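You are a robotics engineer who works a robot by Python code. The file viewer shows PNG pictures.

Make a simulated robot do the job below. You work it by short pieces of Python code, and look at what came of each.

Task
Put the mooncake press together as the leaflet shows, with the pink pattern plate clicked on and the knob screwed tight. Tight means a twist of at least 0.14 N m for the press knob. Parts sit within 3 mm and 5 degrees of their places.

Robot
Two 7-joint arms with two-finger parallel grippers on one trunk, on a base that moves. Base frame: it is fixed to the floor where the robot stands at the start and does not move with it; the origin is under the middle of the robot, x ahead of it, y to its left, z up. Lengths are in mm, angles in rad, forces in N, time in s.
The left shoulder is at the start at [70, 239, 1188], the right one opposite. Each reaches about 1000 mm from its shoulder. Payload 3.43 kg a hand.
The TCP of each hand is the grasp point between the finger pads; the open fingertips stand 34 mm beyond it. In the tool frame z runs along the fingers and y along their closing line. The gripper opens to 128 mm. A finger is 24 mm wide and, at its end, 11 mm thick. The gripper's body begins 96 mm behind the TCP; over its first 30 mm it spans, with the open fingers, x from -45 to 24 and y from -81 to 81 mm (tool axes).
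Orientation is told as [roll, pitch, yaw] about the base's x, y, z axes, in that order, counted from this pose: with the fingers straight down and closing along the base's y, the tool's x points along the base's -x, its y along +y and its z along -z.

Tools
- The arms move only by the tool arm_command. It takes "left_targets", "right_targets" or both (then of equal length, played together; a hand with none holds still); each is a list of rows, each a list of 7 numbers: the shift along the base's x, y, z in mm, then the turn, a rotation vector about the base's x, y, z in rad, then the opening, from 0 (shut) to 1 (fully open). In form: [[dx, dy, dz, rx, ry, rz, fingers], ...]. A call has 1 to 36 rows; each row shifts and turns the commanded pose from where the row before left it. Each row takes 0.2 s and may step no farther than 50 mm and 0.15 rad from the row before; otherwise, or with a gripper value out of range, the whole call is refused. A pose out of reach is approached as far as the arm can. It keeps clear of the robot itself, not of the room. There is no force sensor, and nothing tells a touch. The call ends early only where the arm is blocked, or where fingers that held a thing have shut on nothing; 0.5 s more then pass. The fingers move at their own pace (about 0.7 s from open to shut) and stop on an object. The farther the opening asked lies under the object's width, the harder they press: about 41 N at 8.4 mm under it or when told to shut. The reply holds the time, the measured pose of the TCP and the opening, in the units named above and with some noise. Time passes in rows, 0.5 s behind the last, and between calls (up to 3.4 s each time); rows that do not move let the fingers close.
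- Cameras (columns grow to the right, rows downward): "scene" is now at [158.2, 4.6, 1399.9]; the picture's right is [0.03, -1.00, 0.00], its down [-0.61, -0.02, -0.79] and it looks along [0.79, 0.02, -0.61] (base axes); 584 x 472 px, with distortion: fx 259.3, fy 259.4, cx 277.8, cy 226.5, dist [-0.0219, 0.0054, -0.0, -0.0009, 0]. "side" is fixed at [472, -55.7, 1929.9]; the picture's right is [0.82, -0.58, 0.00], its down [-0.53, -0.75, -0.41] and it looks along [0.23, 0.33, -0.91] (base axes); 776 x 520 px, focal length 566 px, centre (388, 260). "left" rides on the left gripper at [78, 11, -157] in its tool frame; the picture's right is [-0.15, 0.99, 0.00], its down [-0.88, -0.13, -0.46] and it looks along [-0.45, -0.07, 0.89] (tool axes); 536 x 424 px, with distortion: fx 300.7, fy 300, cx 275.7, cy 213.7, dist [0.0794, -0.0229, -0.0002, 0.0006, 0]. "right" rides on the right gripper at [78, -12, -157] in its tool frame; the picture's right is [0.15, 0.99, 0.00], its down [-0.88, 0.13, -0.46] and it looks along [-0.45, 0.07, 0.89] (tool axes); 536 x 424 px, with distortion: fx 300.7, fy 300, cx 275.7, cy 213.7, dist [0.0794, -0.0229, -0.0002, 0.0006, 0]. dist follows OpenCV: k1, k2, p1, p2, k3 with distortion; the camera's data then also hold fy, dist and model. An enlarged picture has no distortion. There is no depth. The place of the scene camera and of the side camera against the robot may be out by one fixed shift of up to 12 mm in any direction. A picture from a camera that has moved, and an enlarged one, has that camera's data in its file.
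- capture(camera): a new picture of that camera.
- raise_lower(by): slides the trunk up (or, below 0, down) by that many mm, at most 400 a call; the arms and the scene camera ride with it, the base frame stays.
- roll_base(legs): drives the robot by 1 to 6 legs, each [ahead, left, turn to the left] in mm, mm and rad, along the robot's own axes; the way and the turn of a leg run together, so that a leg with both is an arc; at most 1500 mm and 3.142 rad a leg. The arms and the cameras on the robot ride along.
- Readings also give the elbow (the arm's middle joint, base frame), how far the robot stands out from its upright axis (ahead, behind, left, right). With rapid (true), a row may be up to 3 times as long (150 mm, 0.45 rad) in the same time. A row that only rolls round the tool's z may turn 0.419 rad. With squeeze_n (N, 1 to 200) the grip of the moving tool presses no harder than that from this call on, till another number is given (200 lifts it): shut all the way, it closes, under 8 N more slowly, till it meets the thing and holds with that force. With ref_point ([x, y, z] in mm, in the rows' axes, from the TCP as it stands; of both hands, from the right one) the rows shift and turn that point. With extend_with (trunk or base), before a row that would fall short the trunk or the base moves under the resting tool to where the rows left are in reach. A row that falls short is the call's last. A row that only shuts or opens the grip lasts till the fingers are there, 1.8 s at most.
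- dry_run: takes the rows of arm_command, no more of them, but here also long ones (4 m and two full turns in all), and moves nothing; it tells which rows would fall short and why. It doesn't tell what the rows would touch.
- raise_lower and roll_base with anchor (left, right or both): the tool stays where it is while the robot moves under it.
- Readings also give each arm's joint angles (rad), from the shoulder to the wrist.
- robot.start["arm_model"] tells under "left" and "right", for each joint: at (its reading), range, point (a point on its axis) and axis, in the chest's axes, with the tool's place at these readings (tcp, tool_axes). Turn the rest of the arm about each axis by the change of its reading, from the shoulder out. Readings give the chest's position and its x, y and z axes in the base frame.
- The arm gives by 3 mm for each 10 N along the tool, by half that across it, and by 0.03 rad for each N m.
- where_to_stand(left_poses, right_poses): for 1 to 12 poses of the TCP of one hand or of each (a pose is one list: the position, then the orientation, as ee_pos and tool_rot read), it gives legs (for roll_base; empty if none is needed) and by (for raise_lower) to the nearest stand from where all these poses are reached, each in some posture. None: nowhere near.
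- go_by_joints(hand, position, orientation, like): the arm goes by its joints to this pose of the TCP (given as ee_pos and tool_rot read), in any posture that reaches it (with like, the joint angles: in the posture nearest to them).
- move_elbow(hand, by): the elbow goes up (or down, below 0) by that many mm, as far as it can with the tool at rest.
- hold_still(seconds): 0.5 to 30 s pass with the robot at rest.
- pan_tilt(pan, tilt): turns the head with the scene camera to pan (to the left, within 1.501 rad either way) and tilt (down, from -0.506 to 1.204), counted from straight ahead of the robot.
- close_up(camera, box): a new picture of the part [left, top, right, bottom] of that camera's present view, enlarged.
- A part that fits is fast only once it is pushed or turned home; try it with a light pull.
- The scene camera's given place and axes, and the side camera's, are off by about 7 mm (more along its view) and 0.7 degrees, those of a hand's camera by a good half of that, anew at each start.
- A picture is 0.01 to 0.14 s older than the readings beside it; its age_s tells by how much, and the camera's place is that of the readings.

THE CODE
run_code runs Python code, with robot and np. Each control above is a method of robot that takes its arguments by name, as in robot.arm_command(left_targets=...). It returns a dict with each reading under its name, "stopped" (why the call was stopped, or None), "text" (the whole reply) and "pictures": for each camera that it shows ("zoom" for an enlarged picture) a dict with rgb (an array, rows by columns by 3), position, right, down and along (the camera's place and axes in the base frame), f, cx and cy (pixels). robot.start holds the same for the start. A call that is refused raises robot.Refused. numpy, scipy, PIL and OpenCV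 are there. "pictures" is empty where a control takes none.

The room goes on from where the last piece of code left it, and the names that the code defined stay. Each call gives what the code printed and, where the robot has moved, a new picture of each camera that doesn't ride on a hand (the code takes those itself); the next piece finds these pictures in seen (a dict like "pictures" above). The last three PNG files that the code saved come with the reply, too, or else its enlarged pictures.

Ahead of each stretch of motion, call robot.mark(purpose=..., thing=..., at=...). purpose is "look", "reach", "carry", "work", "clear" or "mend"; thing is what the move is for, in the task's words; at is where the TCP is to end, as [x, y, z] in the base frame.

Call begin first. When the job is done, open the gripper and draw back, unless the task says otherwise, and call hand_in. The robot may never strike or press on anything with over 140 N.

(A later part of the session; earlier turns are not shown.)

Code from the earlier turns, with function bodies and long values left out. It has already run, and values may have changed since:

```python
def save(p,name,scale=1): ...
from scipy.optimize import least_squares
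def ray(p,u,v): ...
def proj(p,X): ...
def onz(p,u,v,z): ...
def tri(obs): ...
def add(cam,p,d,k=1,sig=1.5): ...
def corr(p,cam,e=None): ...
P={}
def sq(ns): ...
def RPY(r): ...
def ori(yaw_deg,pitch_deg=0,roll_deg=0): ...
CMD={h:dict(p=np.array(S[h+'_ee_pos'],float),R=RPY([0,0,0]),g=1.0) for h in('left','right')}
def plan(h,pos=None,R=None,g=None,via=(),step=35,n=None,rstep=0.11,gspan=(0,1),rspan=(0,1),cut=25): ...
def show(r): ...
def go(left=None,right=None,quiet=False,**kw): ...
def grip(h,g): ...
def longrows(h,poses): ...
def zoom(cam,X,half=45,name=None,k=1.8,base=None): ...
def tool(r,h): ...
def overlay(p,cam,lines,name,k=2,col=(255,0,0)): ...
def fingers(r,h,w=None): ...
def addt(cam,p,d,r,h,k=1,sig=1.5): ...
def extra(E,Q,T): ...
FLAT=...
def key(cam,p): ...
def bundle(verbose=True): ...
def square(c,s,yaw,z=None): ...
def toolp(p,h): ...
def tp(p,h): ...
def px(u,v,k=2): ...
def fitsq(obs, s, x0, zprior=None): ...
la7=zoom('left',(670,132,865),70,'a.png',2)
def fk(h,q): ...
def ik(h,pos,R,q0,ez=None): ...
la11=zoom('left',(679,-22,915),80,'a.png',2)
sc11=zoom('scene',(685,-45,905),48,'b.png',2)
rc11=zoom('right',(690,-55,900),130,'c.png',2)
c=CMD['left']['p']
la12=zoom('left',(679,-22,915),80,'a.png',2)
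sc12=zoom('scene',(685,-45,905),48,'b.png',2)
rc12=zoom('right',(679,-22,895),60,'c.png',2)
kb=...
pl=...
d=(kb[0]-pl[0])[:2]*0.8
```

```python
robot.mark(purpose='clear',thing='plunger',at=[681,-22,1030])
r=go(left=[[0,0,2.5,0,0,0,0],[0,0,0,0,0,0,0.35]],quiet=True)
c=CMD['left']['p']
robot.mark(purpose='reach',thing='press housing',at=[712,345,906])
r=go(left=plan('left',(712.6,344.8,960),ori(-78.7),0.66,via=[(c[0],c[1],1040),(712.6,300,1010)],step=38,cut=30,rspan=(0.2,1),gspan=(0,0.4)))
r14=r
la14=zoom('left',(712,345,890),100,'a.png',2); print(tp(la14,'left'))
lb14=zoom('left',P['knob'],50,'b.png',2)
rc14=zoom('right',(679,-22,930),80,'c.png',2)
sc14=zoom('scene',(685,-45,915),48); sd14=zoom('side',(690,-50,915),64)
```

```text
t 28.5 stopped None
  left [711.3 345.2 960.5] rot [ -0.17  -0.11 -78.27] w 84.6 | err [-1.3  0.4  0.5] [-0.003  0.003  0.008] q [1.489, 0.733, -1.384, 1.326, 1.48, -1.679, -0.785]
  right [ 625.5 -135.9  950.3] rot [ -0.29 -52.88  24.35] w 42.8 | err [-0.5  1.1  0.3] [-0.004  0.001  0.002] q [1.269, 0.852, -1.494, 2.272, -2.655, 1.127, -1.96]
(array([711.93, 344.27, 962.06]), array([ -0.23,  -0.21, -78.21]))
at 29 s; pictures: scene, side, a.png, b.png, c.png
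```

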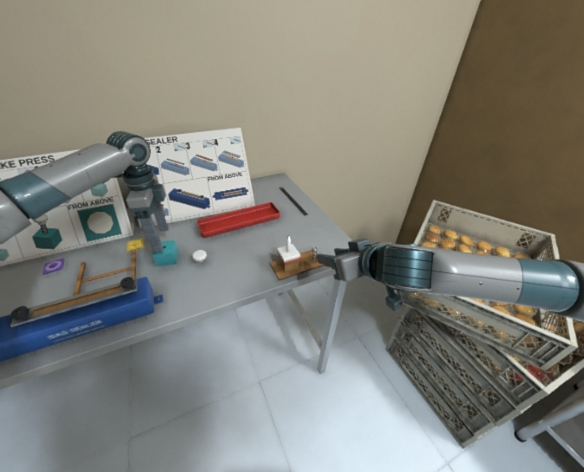

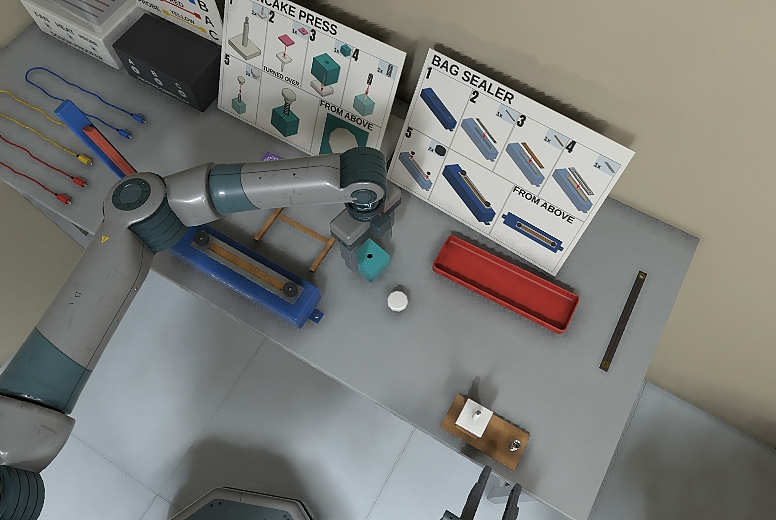

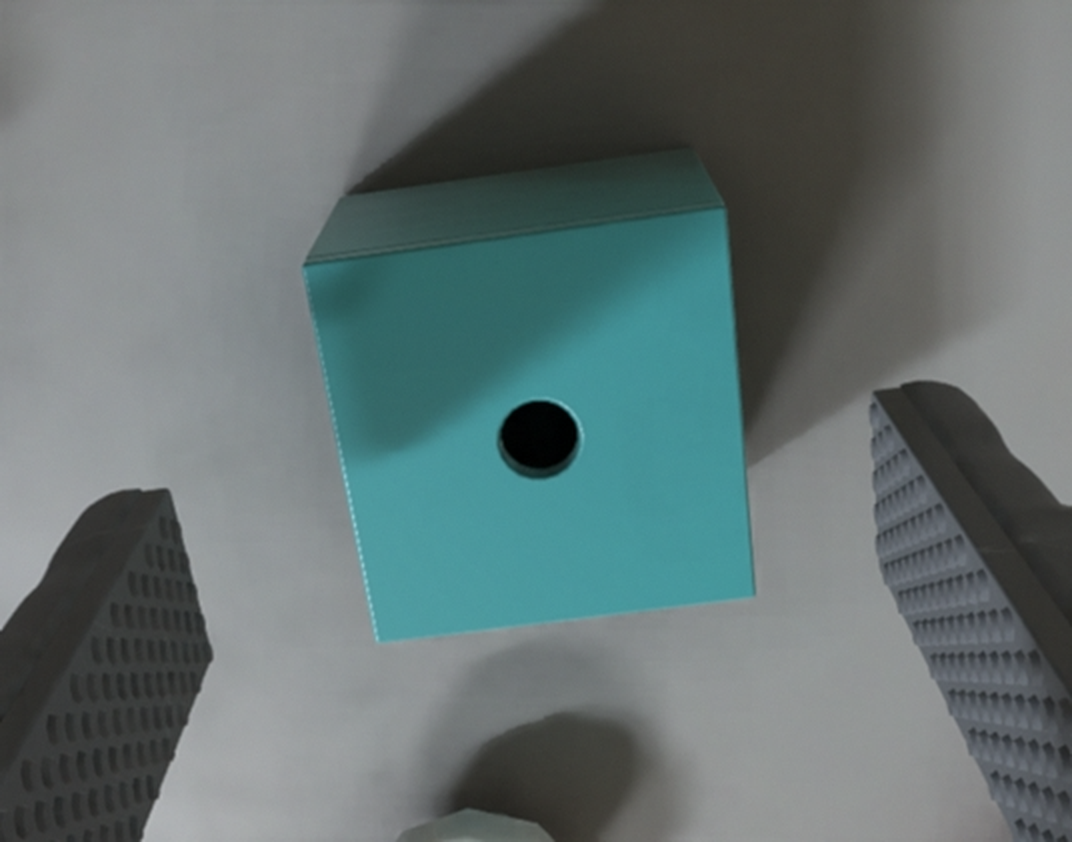

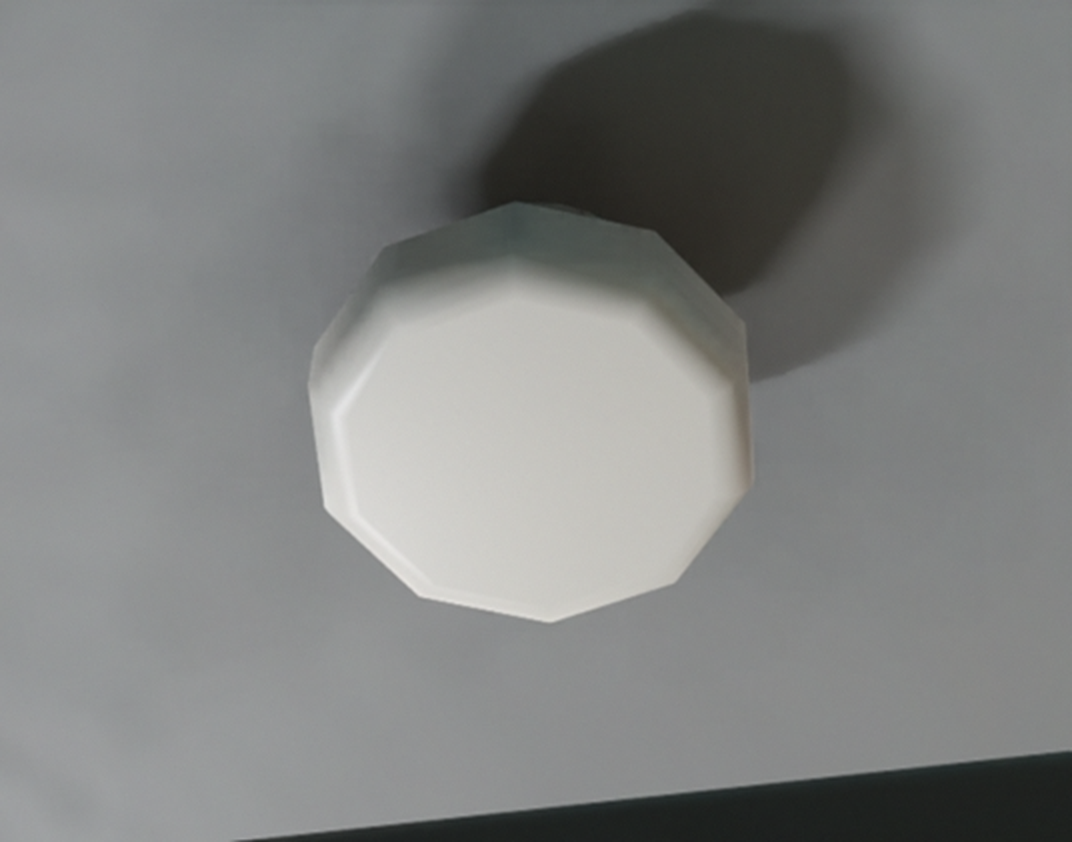

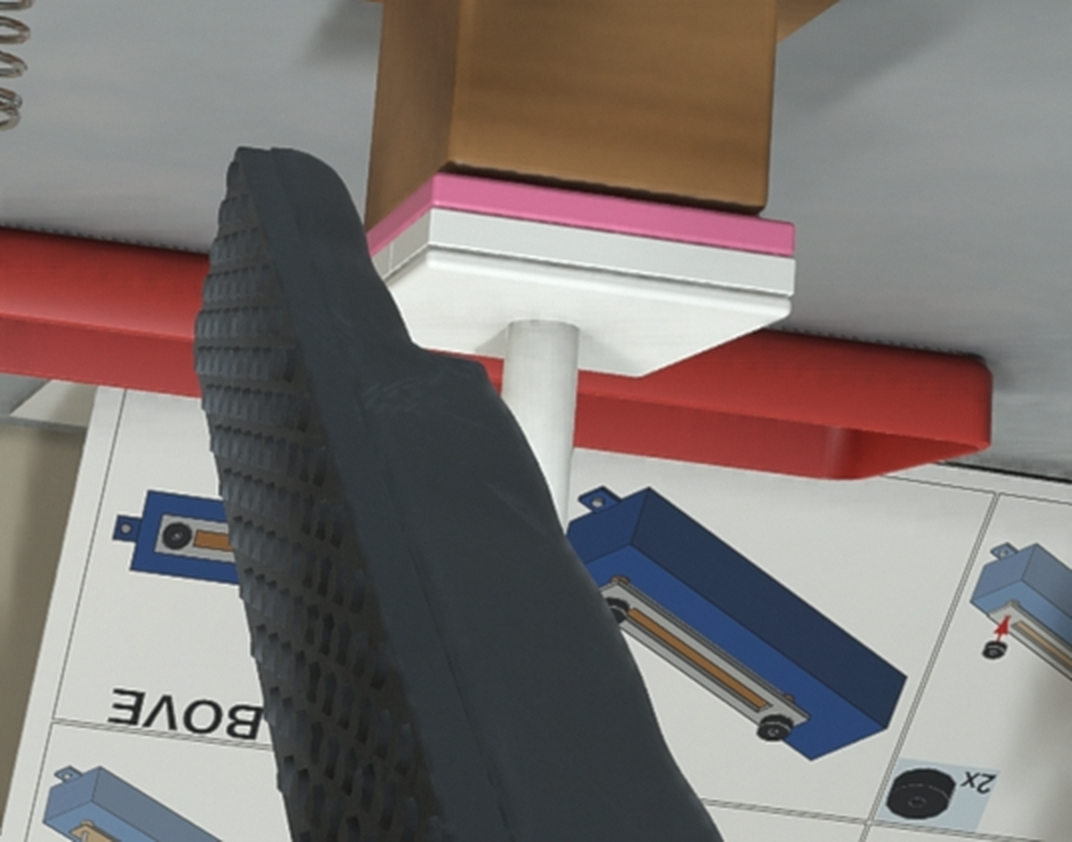

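```python
hs=fitsq([('left',la14,2,303,266),('left',la14,3,727,206),('left',la14,0,756,596),('left',la14,1,377,642)],56,[712,345,897,-78.5]);print(hs)
def intool(p,h,X):
    t,M=toolp(p,h); return M.T@(np.array(X)-t)
print('housing in tool',intool(la14,'left',hs[0][:3]))
# the held stem fixes the true mid-plane of the fingers in this picture-based tool frame
pl=fitsq([('left',la7,2,228,245),('left',la7,3,804,162)],48,[670,132,870,-50])[0]; print('plunger in tool',intool(la7,'left',pl[:3]))
q=corr(la14,'left'); t,M=toolp(la14,'left')
for uv in[(168,489),(872,391),(213,657),(880,560)]: print(intool(la14,'left',onz(q,*px(*uv),t[2]-35.5)))
# knob
V=[(308,385),(325,507),(419,597),(550,623),(676,582),(754,481)]
q=corr(lb14,'left'); K=np.array([onz(q,*px(*v),870) for v in V])
def fitdeca(K):
    def res(x): 
        a=np.radians(x[3]+36*np.arange(len(K))); return (K[:,:2]-x[:2]-x[2]*np.stack([np.cos(a),np.sin(a)],1)).ravel()
    c=K[:,:2].mean(0); f=least_squares(res,[*c,20,np.degrees(np.arctan2(*(K[0,:2]-c)[::-1]))]); return f.x,f.fun.round(2)
print(fitdeca(K))
save(sc14,'a.png',2); save(sd14,'b.png',1.5)
```

```text
(array([712.111, 345.082, 899.535, -78.753]), array([-0. , -0.5, -0.3,  0.2,  0.1,  0.2,  0.3,  0.1]))
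housing in tool [ 0.989  0.595 62.526]
plunger in tool [-0.032 -1.264 35.32 ]
[ 10.208 -44.749  35.645]
[10.252 41.669 35.295]
[-13.221 -44.636  35.734]
[-11.862  41.658  35.379]
(array([707.348, 239.942,  21.373, 169.149]), array([ 0.08,  0.59,  0.23, -0.07,  0.32, -0.47, -0.05, -0.3 , -0.33, -0.22, -0.25,  0.46]))
at 29 s; pictures: a.png, b.png
```

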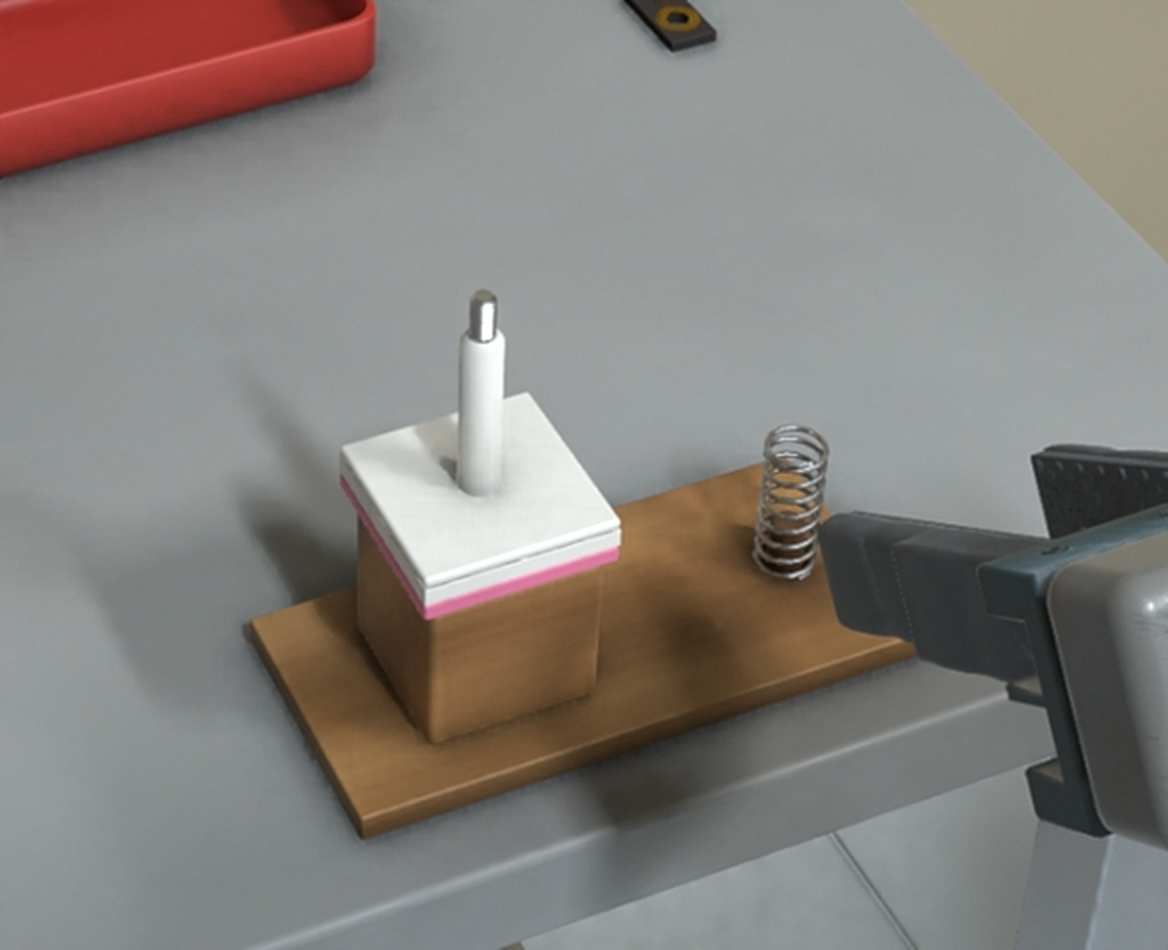

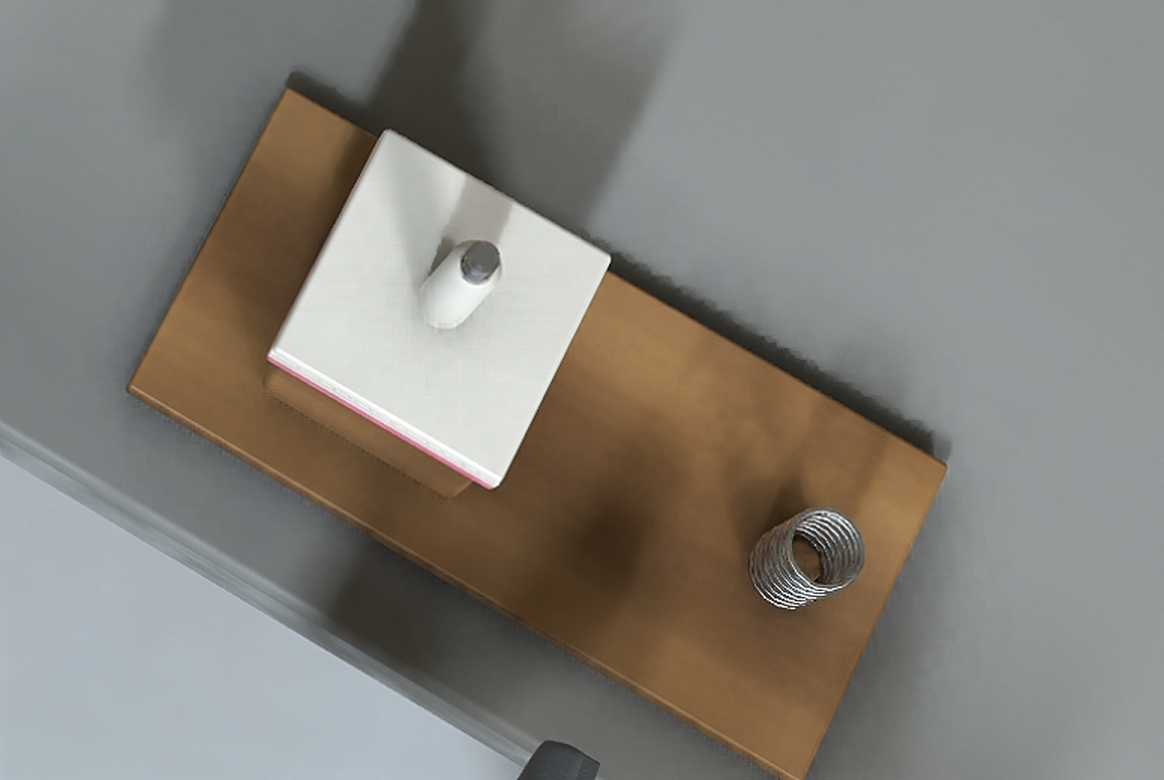

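```python
add('scene',sc14,{'sA':(339,446),'sB':(527,391),'sC':(622,522),'sD':(423,582),'stip':(484,297),'b1':(250,623),'b4':(361,822),'spr_top':(797,441)},2)
add('side',sd14,{'sA':(386,128),'sB':(612,258),'sC':(502,479),'sD':(272,346),'stip':(482,257),'b1':(287,89),'b4':(129,384),'spr_top':(828,546)},1.5)
add('right',rc14,{'sA':(636,378),'sC':(426,260),'sD':(792,315)},2)
FLAT.append(['sA','sB','sC','sD'])
bundle(False); sq(FLAT[-1]); print(P['stip'],P['spr_top'],P['spr_bot'])
r=go(left=plan('left',(714.0,347.0,906),ori(-79),step=16))
la15=zoom('left',(712,345,895),110,'a.png',2); print(tp(la15,'left'))
```

```text
side [ 2.197 -0.424  1.408] [-0.104 -0.035  0.476]
scene [  5.235  -4.877 -14.844] [-0.252  0.517  0.551]
left [-0.481  2.501  6.287] [-0.056 -0.15  -0.305]
right [ 0.383  0.456 -1.66 ] [-0.181 -0.525  0.013]
res scene knob [-0.804  2.251]
rms 0.49419944215094225
sA centre [679.5 -22.1 916.2] sides [48.4 47.7 49.  48. ] ang [23.7 24.2 24.1 23.5]
[678.819 -22.055 972.501] [713.975 -99.994 897.844] [ 714.759 -100.065  858.355]
t 30.0 stopped None
  left [713.3 345.8 906.5] rot [ -0.34  -0.17 -78.95] w 84.6 | err [-0.7 -1.2  0.5] [-0.004  0.005  0.001] q [1.408, 0.728, -1.391, 1.307, 1.438, -1.606, -0.812]
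  right [ 625.4 -135.9  950.4] rot [ -0.29 -52.88  24.35] w 42.8 | err [-0.6  1.1  0.4] [-0.004  0.001  0.002] q [1.269, 0.852, -1.494, 2.272, -2.655, 1.127, -1.96]
(array([712.77, 345.72, 907.74]), array([ -0.37,  -0.18, -78.76]))
at 30 s; pictures: scene, side, a.png
```

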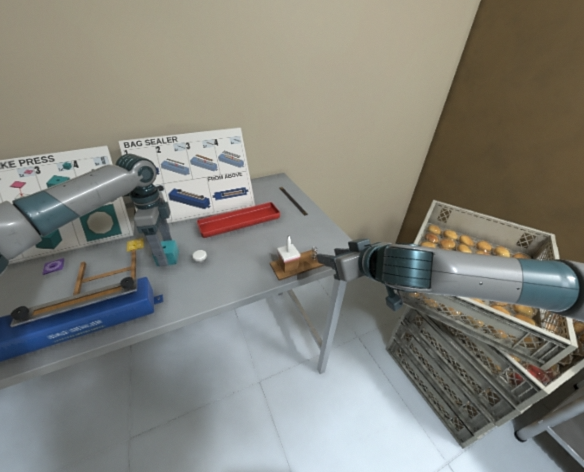

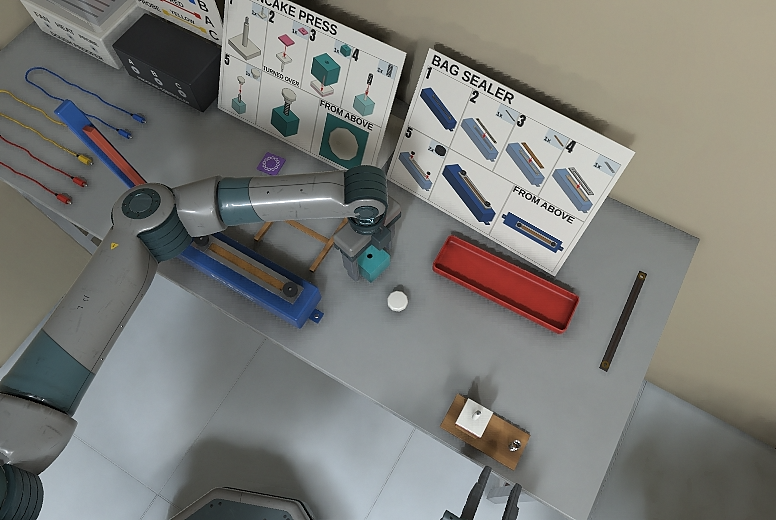

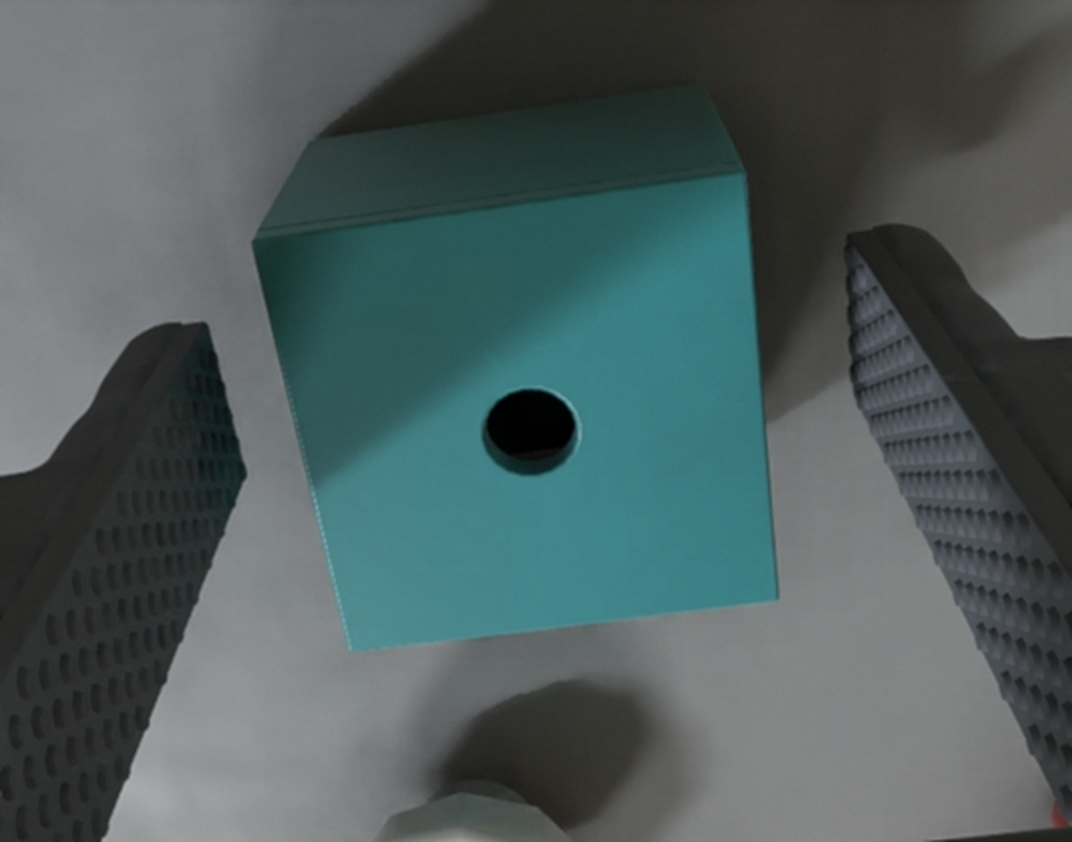

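```python
r=go(left=grip('left',0.0),squeeze_n=25)
if 50<r['left_width']<58:
    c=CMD['left']['p']
    robot.mark(purpose='carry',thing='press housing over the plunger',at=[680,-22,930])
    r=go(left=plan('left',(681.5,-21,1040),ori(-66.2),via=[(c[0],c[1],975),(690,90,1050),(681.5,-21,1050)],step=32,cut=50,rspan=(0.1,0.9)))
r16=r
la16=zoom('left',(680,-22,990),150,'a.png',2); print(tp(la16,'left'))
sc16=zoom('scene',(680,-22,965),48,'b.png',2)
```

```text
t 31.6 stopped None
  left [713.  346.1 907. ] rot [ -0.34  -0.17 -78.95] w 56.3 | err [-1.  -0.9  1. ] [-0.004  0.005  0.001] q [1.408, 0.726, -1.391, 1.309, 1.438, -1.606, -0.81]
  right [ 625.5 -135.9  950.3] rot [ -0.29 -52.88  24.35] w 42.8 | err [-0.5  1.1  0.3] [-0.004  0.001  0.002] q [1.269, 0.852, -1.494, 2.272, -2.655, 1.127, -1.96]
t 36.8 stopped None
  left [ 680.6  -20.1 1040.8] rot [  0.06  -0.17 -66.23] w 56.3 | err [-0.9  0.9  0.8] [-0.002 -0.002 -0.001] q [1.607, 0.124, -1.361, 1.234, 1.529, -1.778, -0.047]
  right [ 625.3 -138.   949.9] rot [ -0.23 -52.88  24.35] w 42.8 | err [-0.7 -1.  -0.1] [-0.003  0.001  0.003] q [1.267, 0.852, -1.494, 2.272, -2.658, 1.127, -1.958]
(array([ 681.68,  -21.99, 1043.25]), array([  0.03,  -0.16, -65.97]))
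at 37 s; pictures: scene, side, a.png, b.png
```

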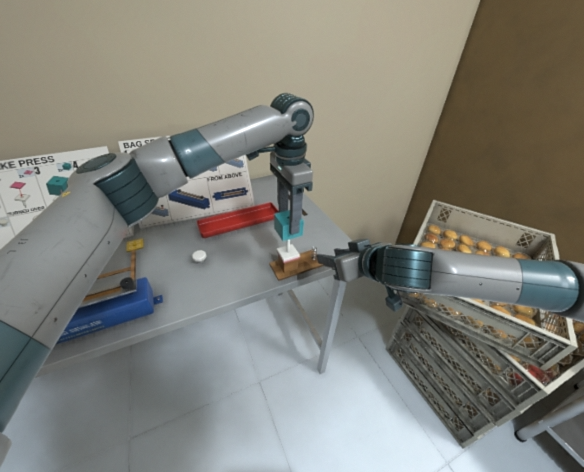

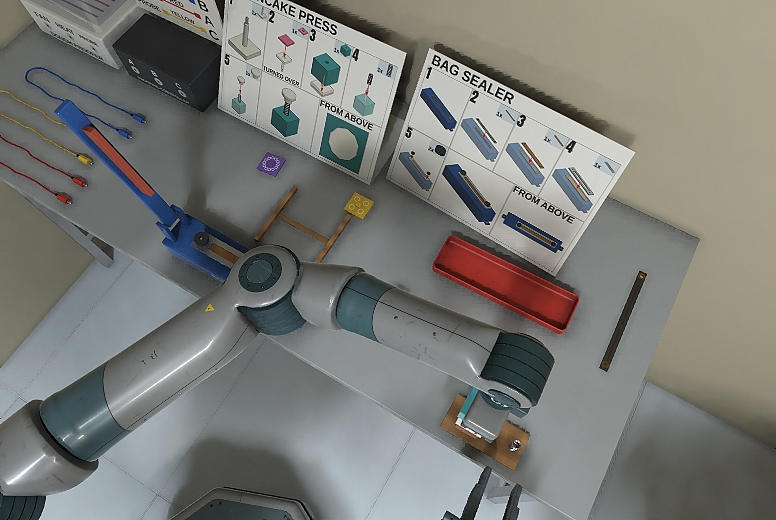

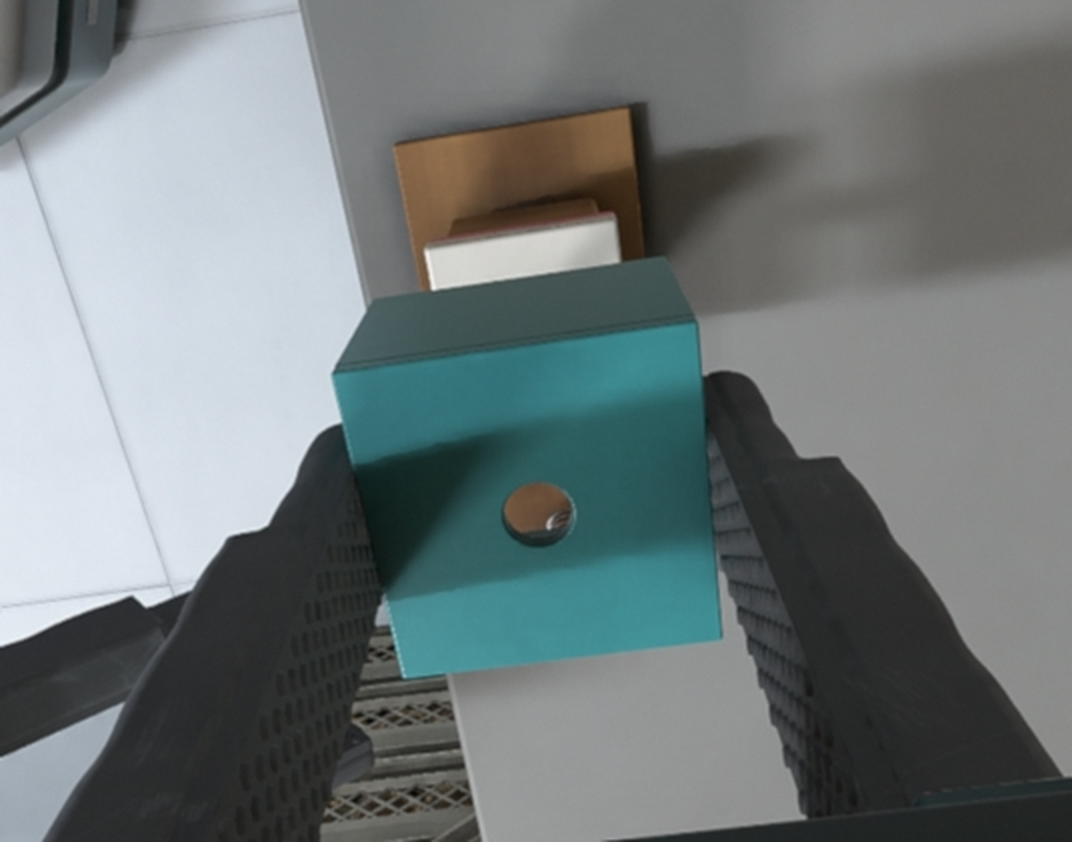

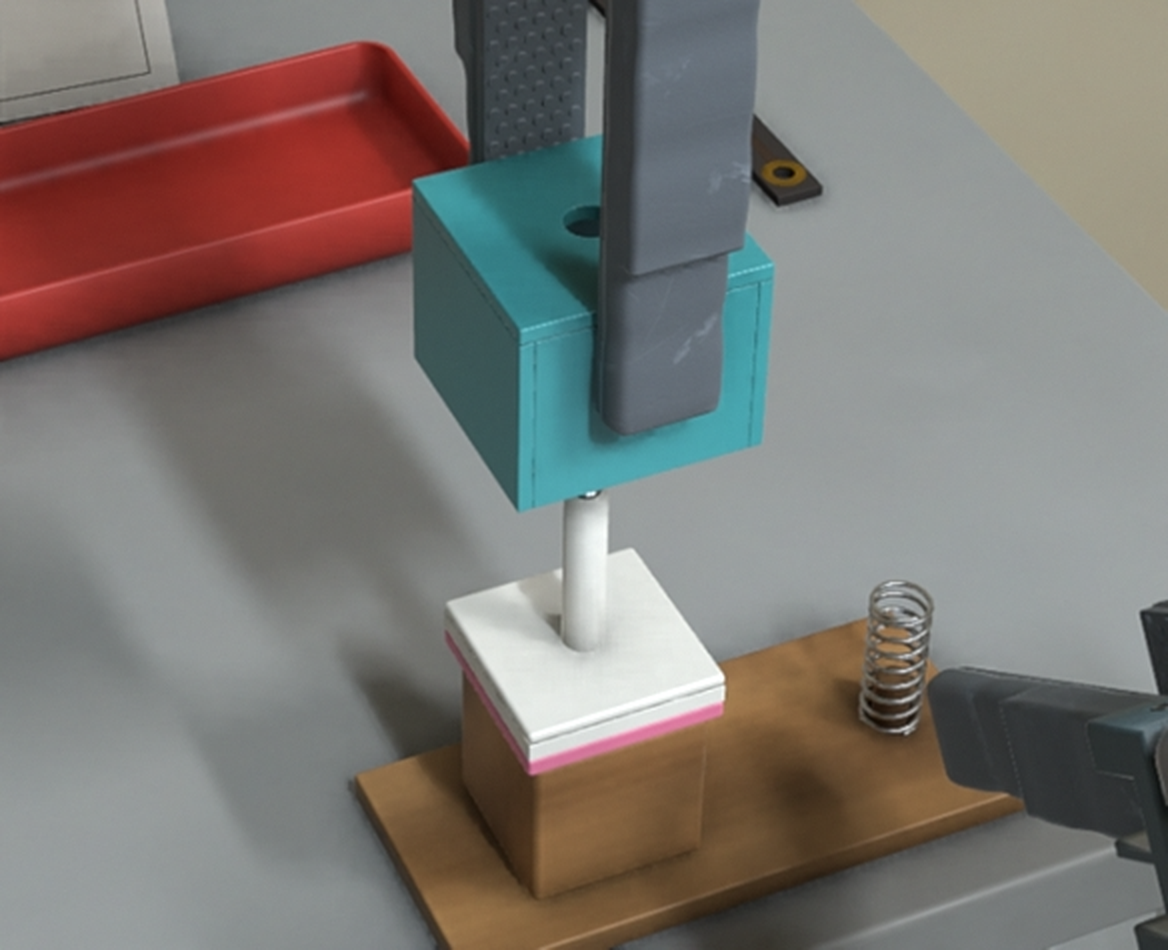

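```python
hs=fitsq([('left',la16,2,332,374),('left',la16,3,698,321),('left',la16,0,722,638),('left',la16,1,402,679),('scene',sc16,3,412,180),('scene',sc16,2,519,332),('scene',sc16,1,774,264)],56,[680,-22,1030,-66]);print(hs)
pl=fitsq([('left',la16,2,423,249),('left',la16,3,617,219),('scene',sc16,3,444,603),('scene',sc16,0,632,548),('scene',sc16,2,528,739),('scene',sc16,1,726,678)],48,[680,-22,916,-66]);print(pl,pl[0]-hs[0])
d=pl[0]-hs[0]; c=CMD['left']['p']
r=go(left=plan('left',c+[d[0],d[1],-50],step=14)); r17=r
la17=zoom('left',(680,-22,965),115,'a.png',2); print(tp(la17,'left'))
sc17=zoom('scene',(680,-22,940),48,'b.png',2)
rc17=zoom('right',(670,-22,935),80,'c.png',2)
```

```text
(array([ 680.352,  -22.215, 1034.31 ,  -66.315]), array([-0.3, -3. ,  0.2, -1.8, -0.5, -1. ,  0.3, -2.7,  3.5, -1.1,  3.5, -2.5,  2.5, -1.4]))
(array([679.679, -22.585, 916.293, -65.753]), array([ 1.3, -3.5, -0.7, -3.2,  2.1, -0.2,  1.1, -0.1,  2.7, -0.8,  0.3, -0.5])) [  -0.673   -0.37  -118.017    0.561]
t 38.3 stopped None
  left [679.3 -24.1 991.3] rot [  0.17   0.06 -66.12] w 56.3 | err [-1.5 -2.7  1.3] [ 0.002 -0.002  0.001] q [1.557, 0.131, -1.41, 1.257, 1.503, -1.716, -0.038]
  right [ 625.3 -138.1  950. ] rot [ -0.23 -52.88  24.35] w 42.8 | err [-0.7 -1.1  0. ] [-0.003  0.001  0.003] q [1.274, 0.852, -1.492, 2.274, -2.649, 1.131, -1.96]
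(array([680.39, -22.88, 993.07]), array([ -0.04,  -0.03, -66.09]))
at 38 s; pictures: scene, side, a.png, b.png, c.png
```

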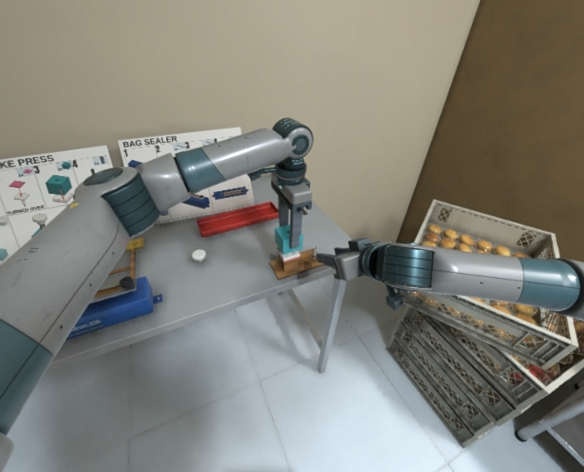

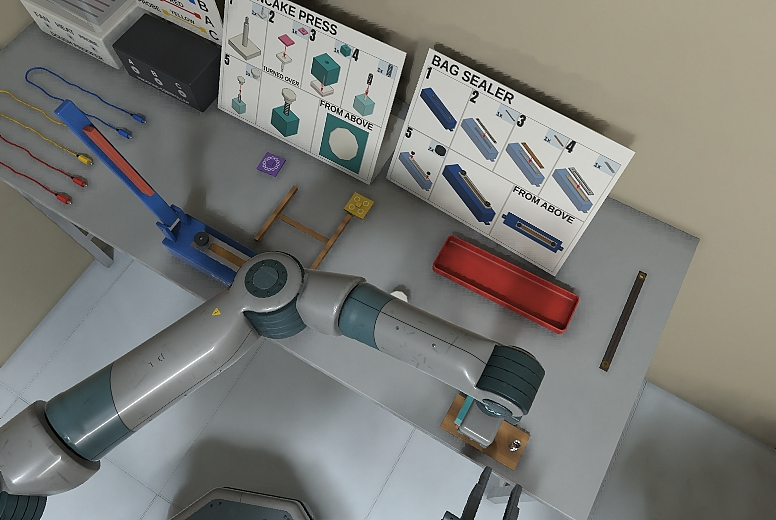

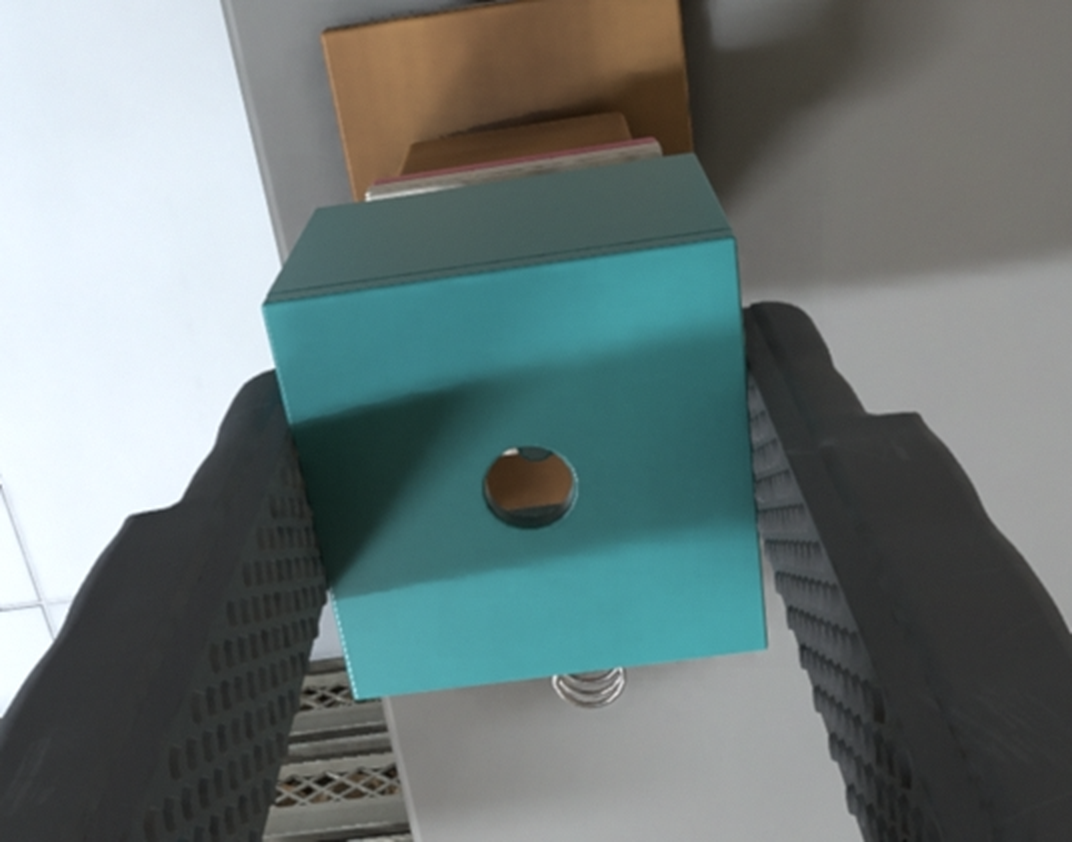

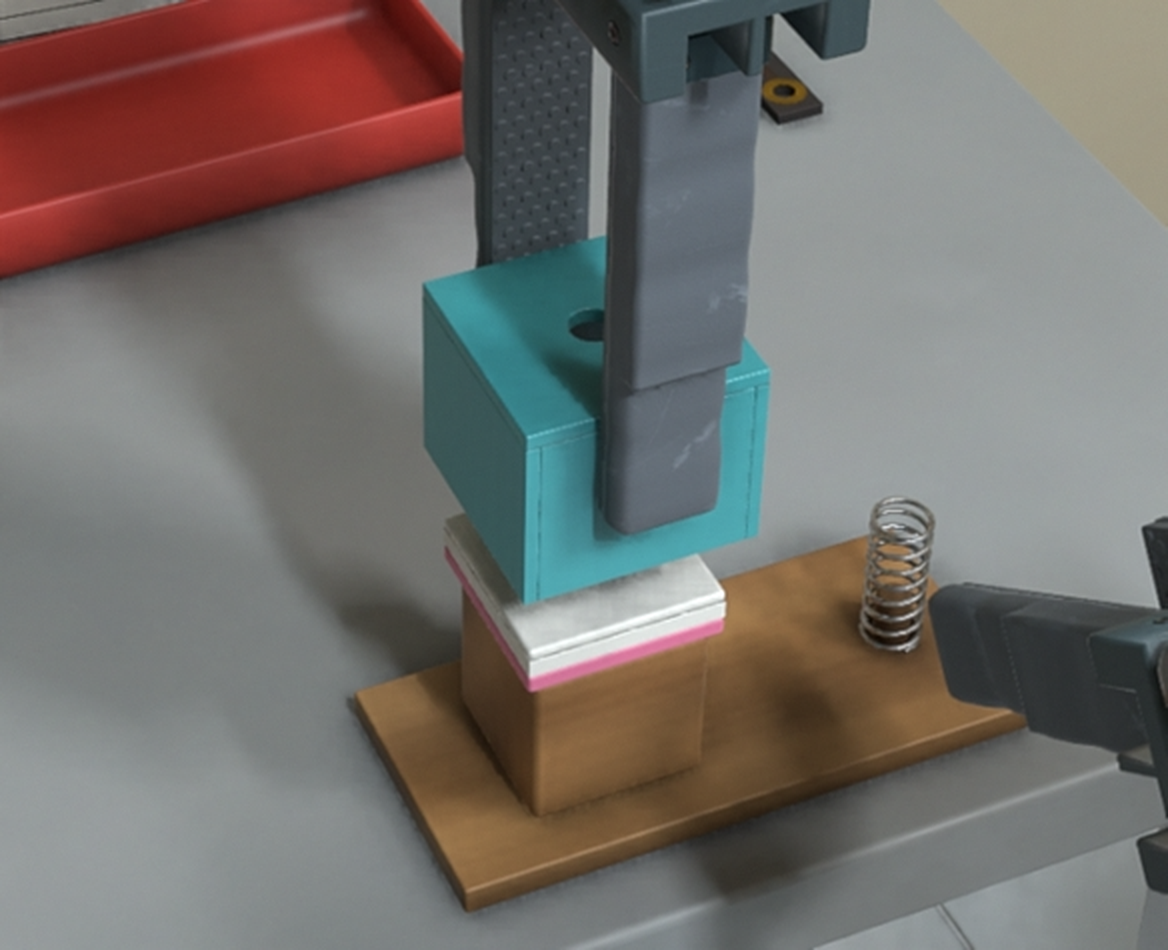

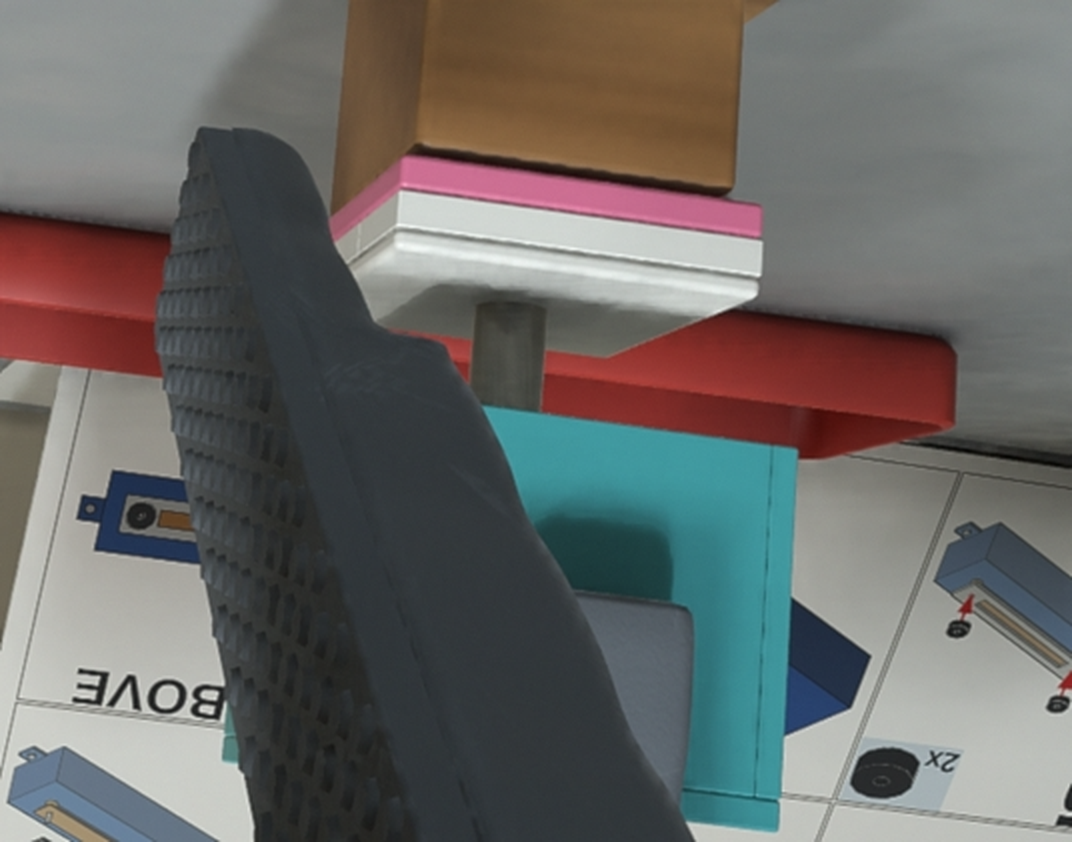

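```python
hs=fitsq([('left',la17,2,315,208),('left',la17,3,695,153),('scene',sc17,3,423,447),('scene',sc17,2,524,604),('scene',sc17,1,758,535),('right',rc17,2,798,449)],56,[680,-22,936,-66]);print(hs)
ht=fitsq([('left',la17,2,262,306),('left',la17,3,736,237),('left',la17,0,768,648),('left',la17,1,355,699),('scene',sc17,3,422,284),('scene',sc17,2,526,437),('scene',sc17,1,770,369)],56,[680,-22,984,-66]);print(ht)
pl=fitsq([('left',la17,2,374,179),('left',la17,3,656,137),('scene',sc17,3,444,556),('scene',sc17,2,530,692),('scene',sc17,1,724,630),('right',rc17,2,763,204),('right',rc17,1,403,155)],48,[680,-22,904,-66]);print(pl,pl[0]-hs[0],pl[0]-ht[0])
```

```text
(array([678.28 , -23.085, 937.965, -67.032]), array([-1.8, -3.9, -1.8, -1.4,  2.2, -1.4, -0.4, -0.7, -0.4,  0.2, -4.2, -0. ]))
(array([679.246, -23.473, 984.608, -66.149]), array([-0.3, -1.5,  0.1, -0.8, -0. , -0.1,  0.3, -0.5,  2. , -1. ,  1.9, -0.5,  0.9, -0.6]))
(array([678.935, -22.341, 905.412, -66.769]), array([-2. , -3.1, -1.3, -1.5,  1.8, -1. , -0.7, -0.9, -0.7,  1.1, -3.4,  1. , -0.6, -0.8])) [  0.655   0.744 -32.553   0.263] [ -0.311   1.132 -79.196  -0.621]
at 38 s; pictures: none, as the robot has not moved
```

```python
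c=CMD['left']['p']
r=go(left=plan('left',c+[0.3,0.7,-17],via=[c+[0.3,0.7,-4]],n=5)); r18=r
la18=zoom('left',(680,-22,950),115,'a.png',2); print(tp(la18,'left'))
sc18=zoom('scene',(680,-22,940),48,'b.png',2)
rc18=zoom('right',(670,-22,925),60,'c.png',2)
```

```text
t 39.7 stopped None
  left [681.6 -22.4 976.5] rot [  0.17   0.06 -66.23] w 56.3 | err [ 0.5 -1.7  3.5] [ 0.002 -0.002 -0.001] q [1.532, 0.134, -1.417, 1.258, 1.484, -1.698, -0.04]
  right [ 625.3 -138.   949.9] rot [ -0.23 -52.88  24.35] w 42.8 | err [-0.7 -1.  -0.1] [-0.003  0.001  0.003] q [1.274, 0.852, -1.492, 2.274, -2.649, 1.131, -1.96]
(array([681.83, -21.52, 975.21]), array([  0.01,   0.  , -66.06]))
at 40 s; pictures: scene, side, a.png, b.png, c.png
```

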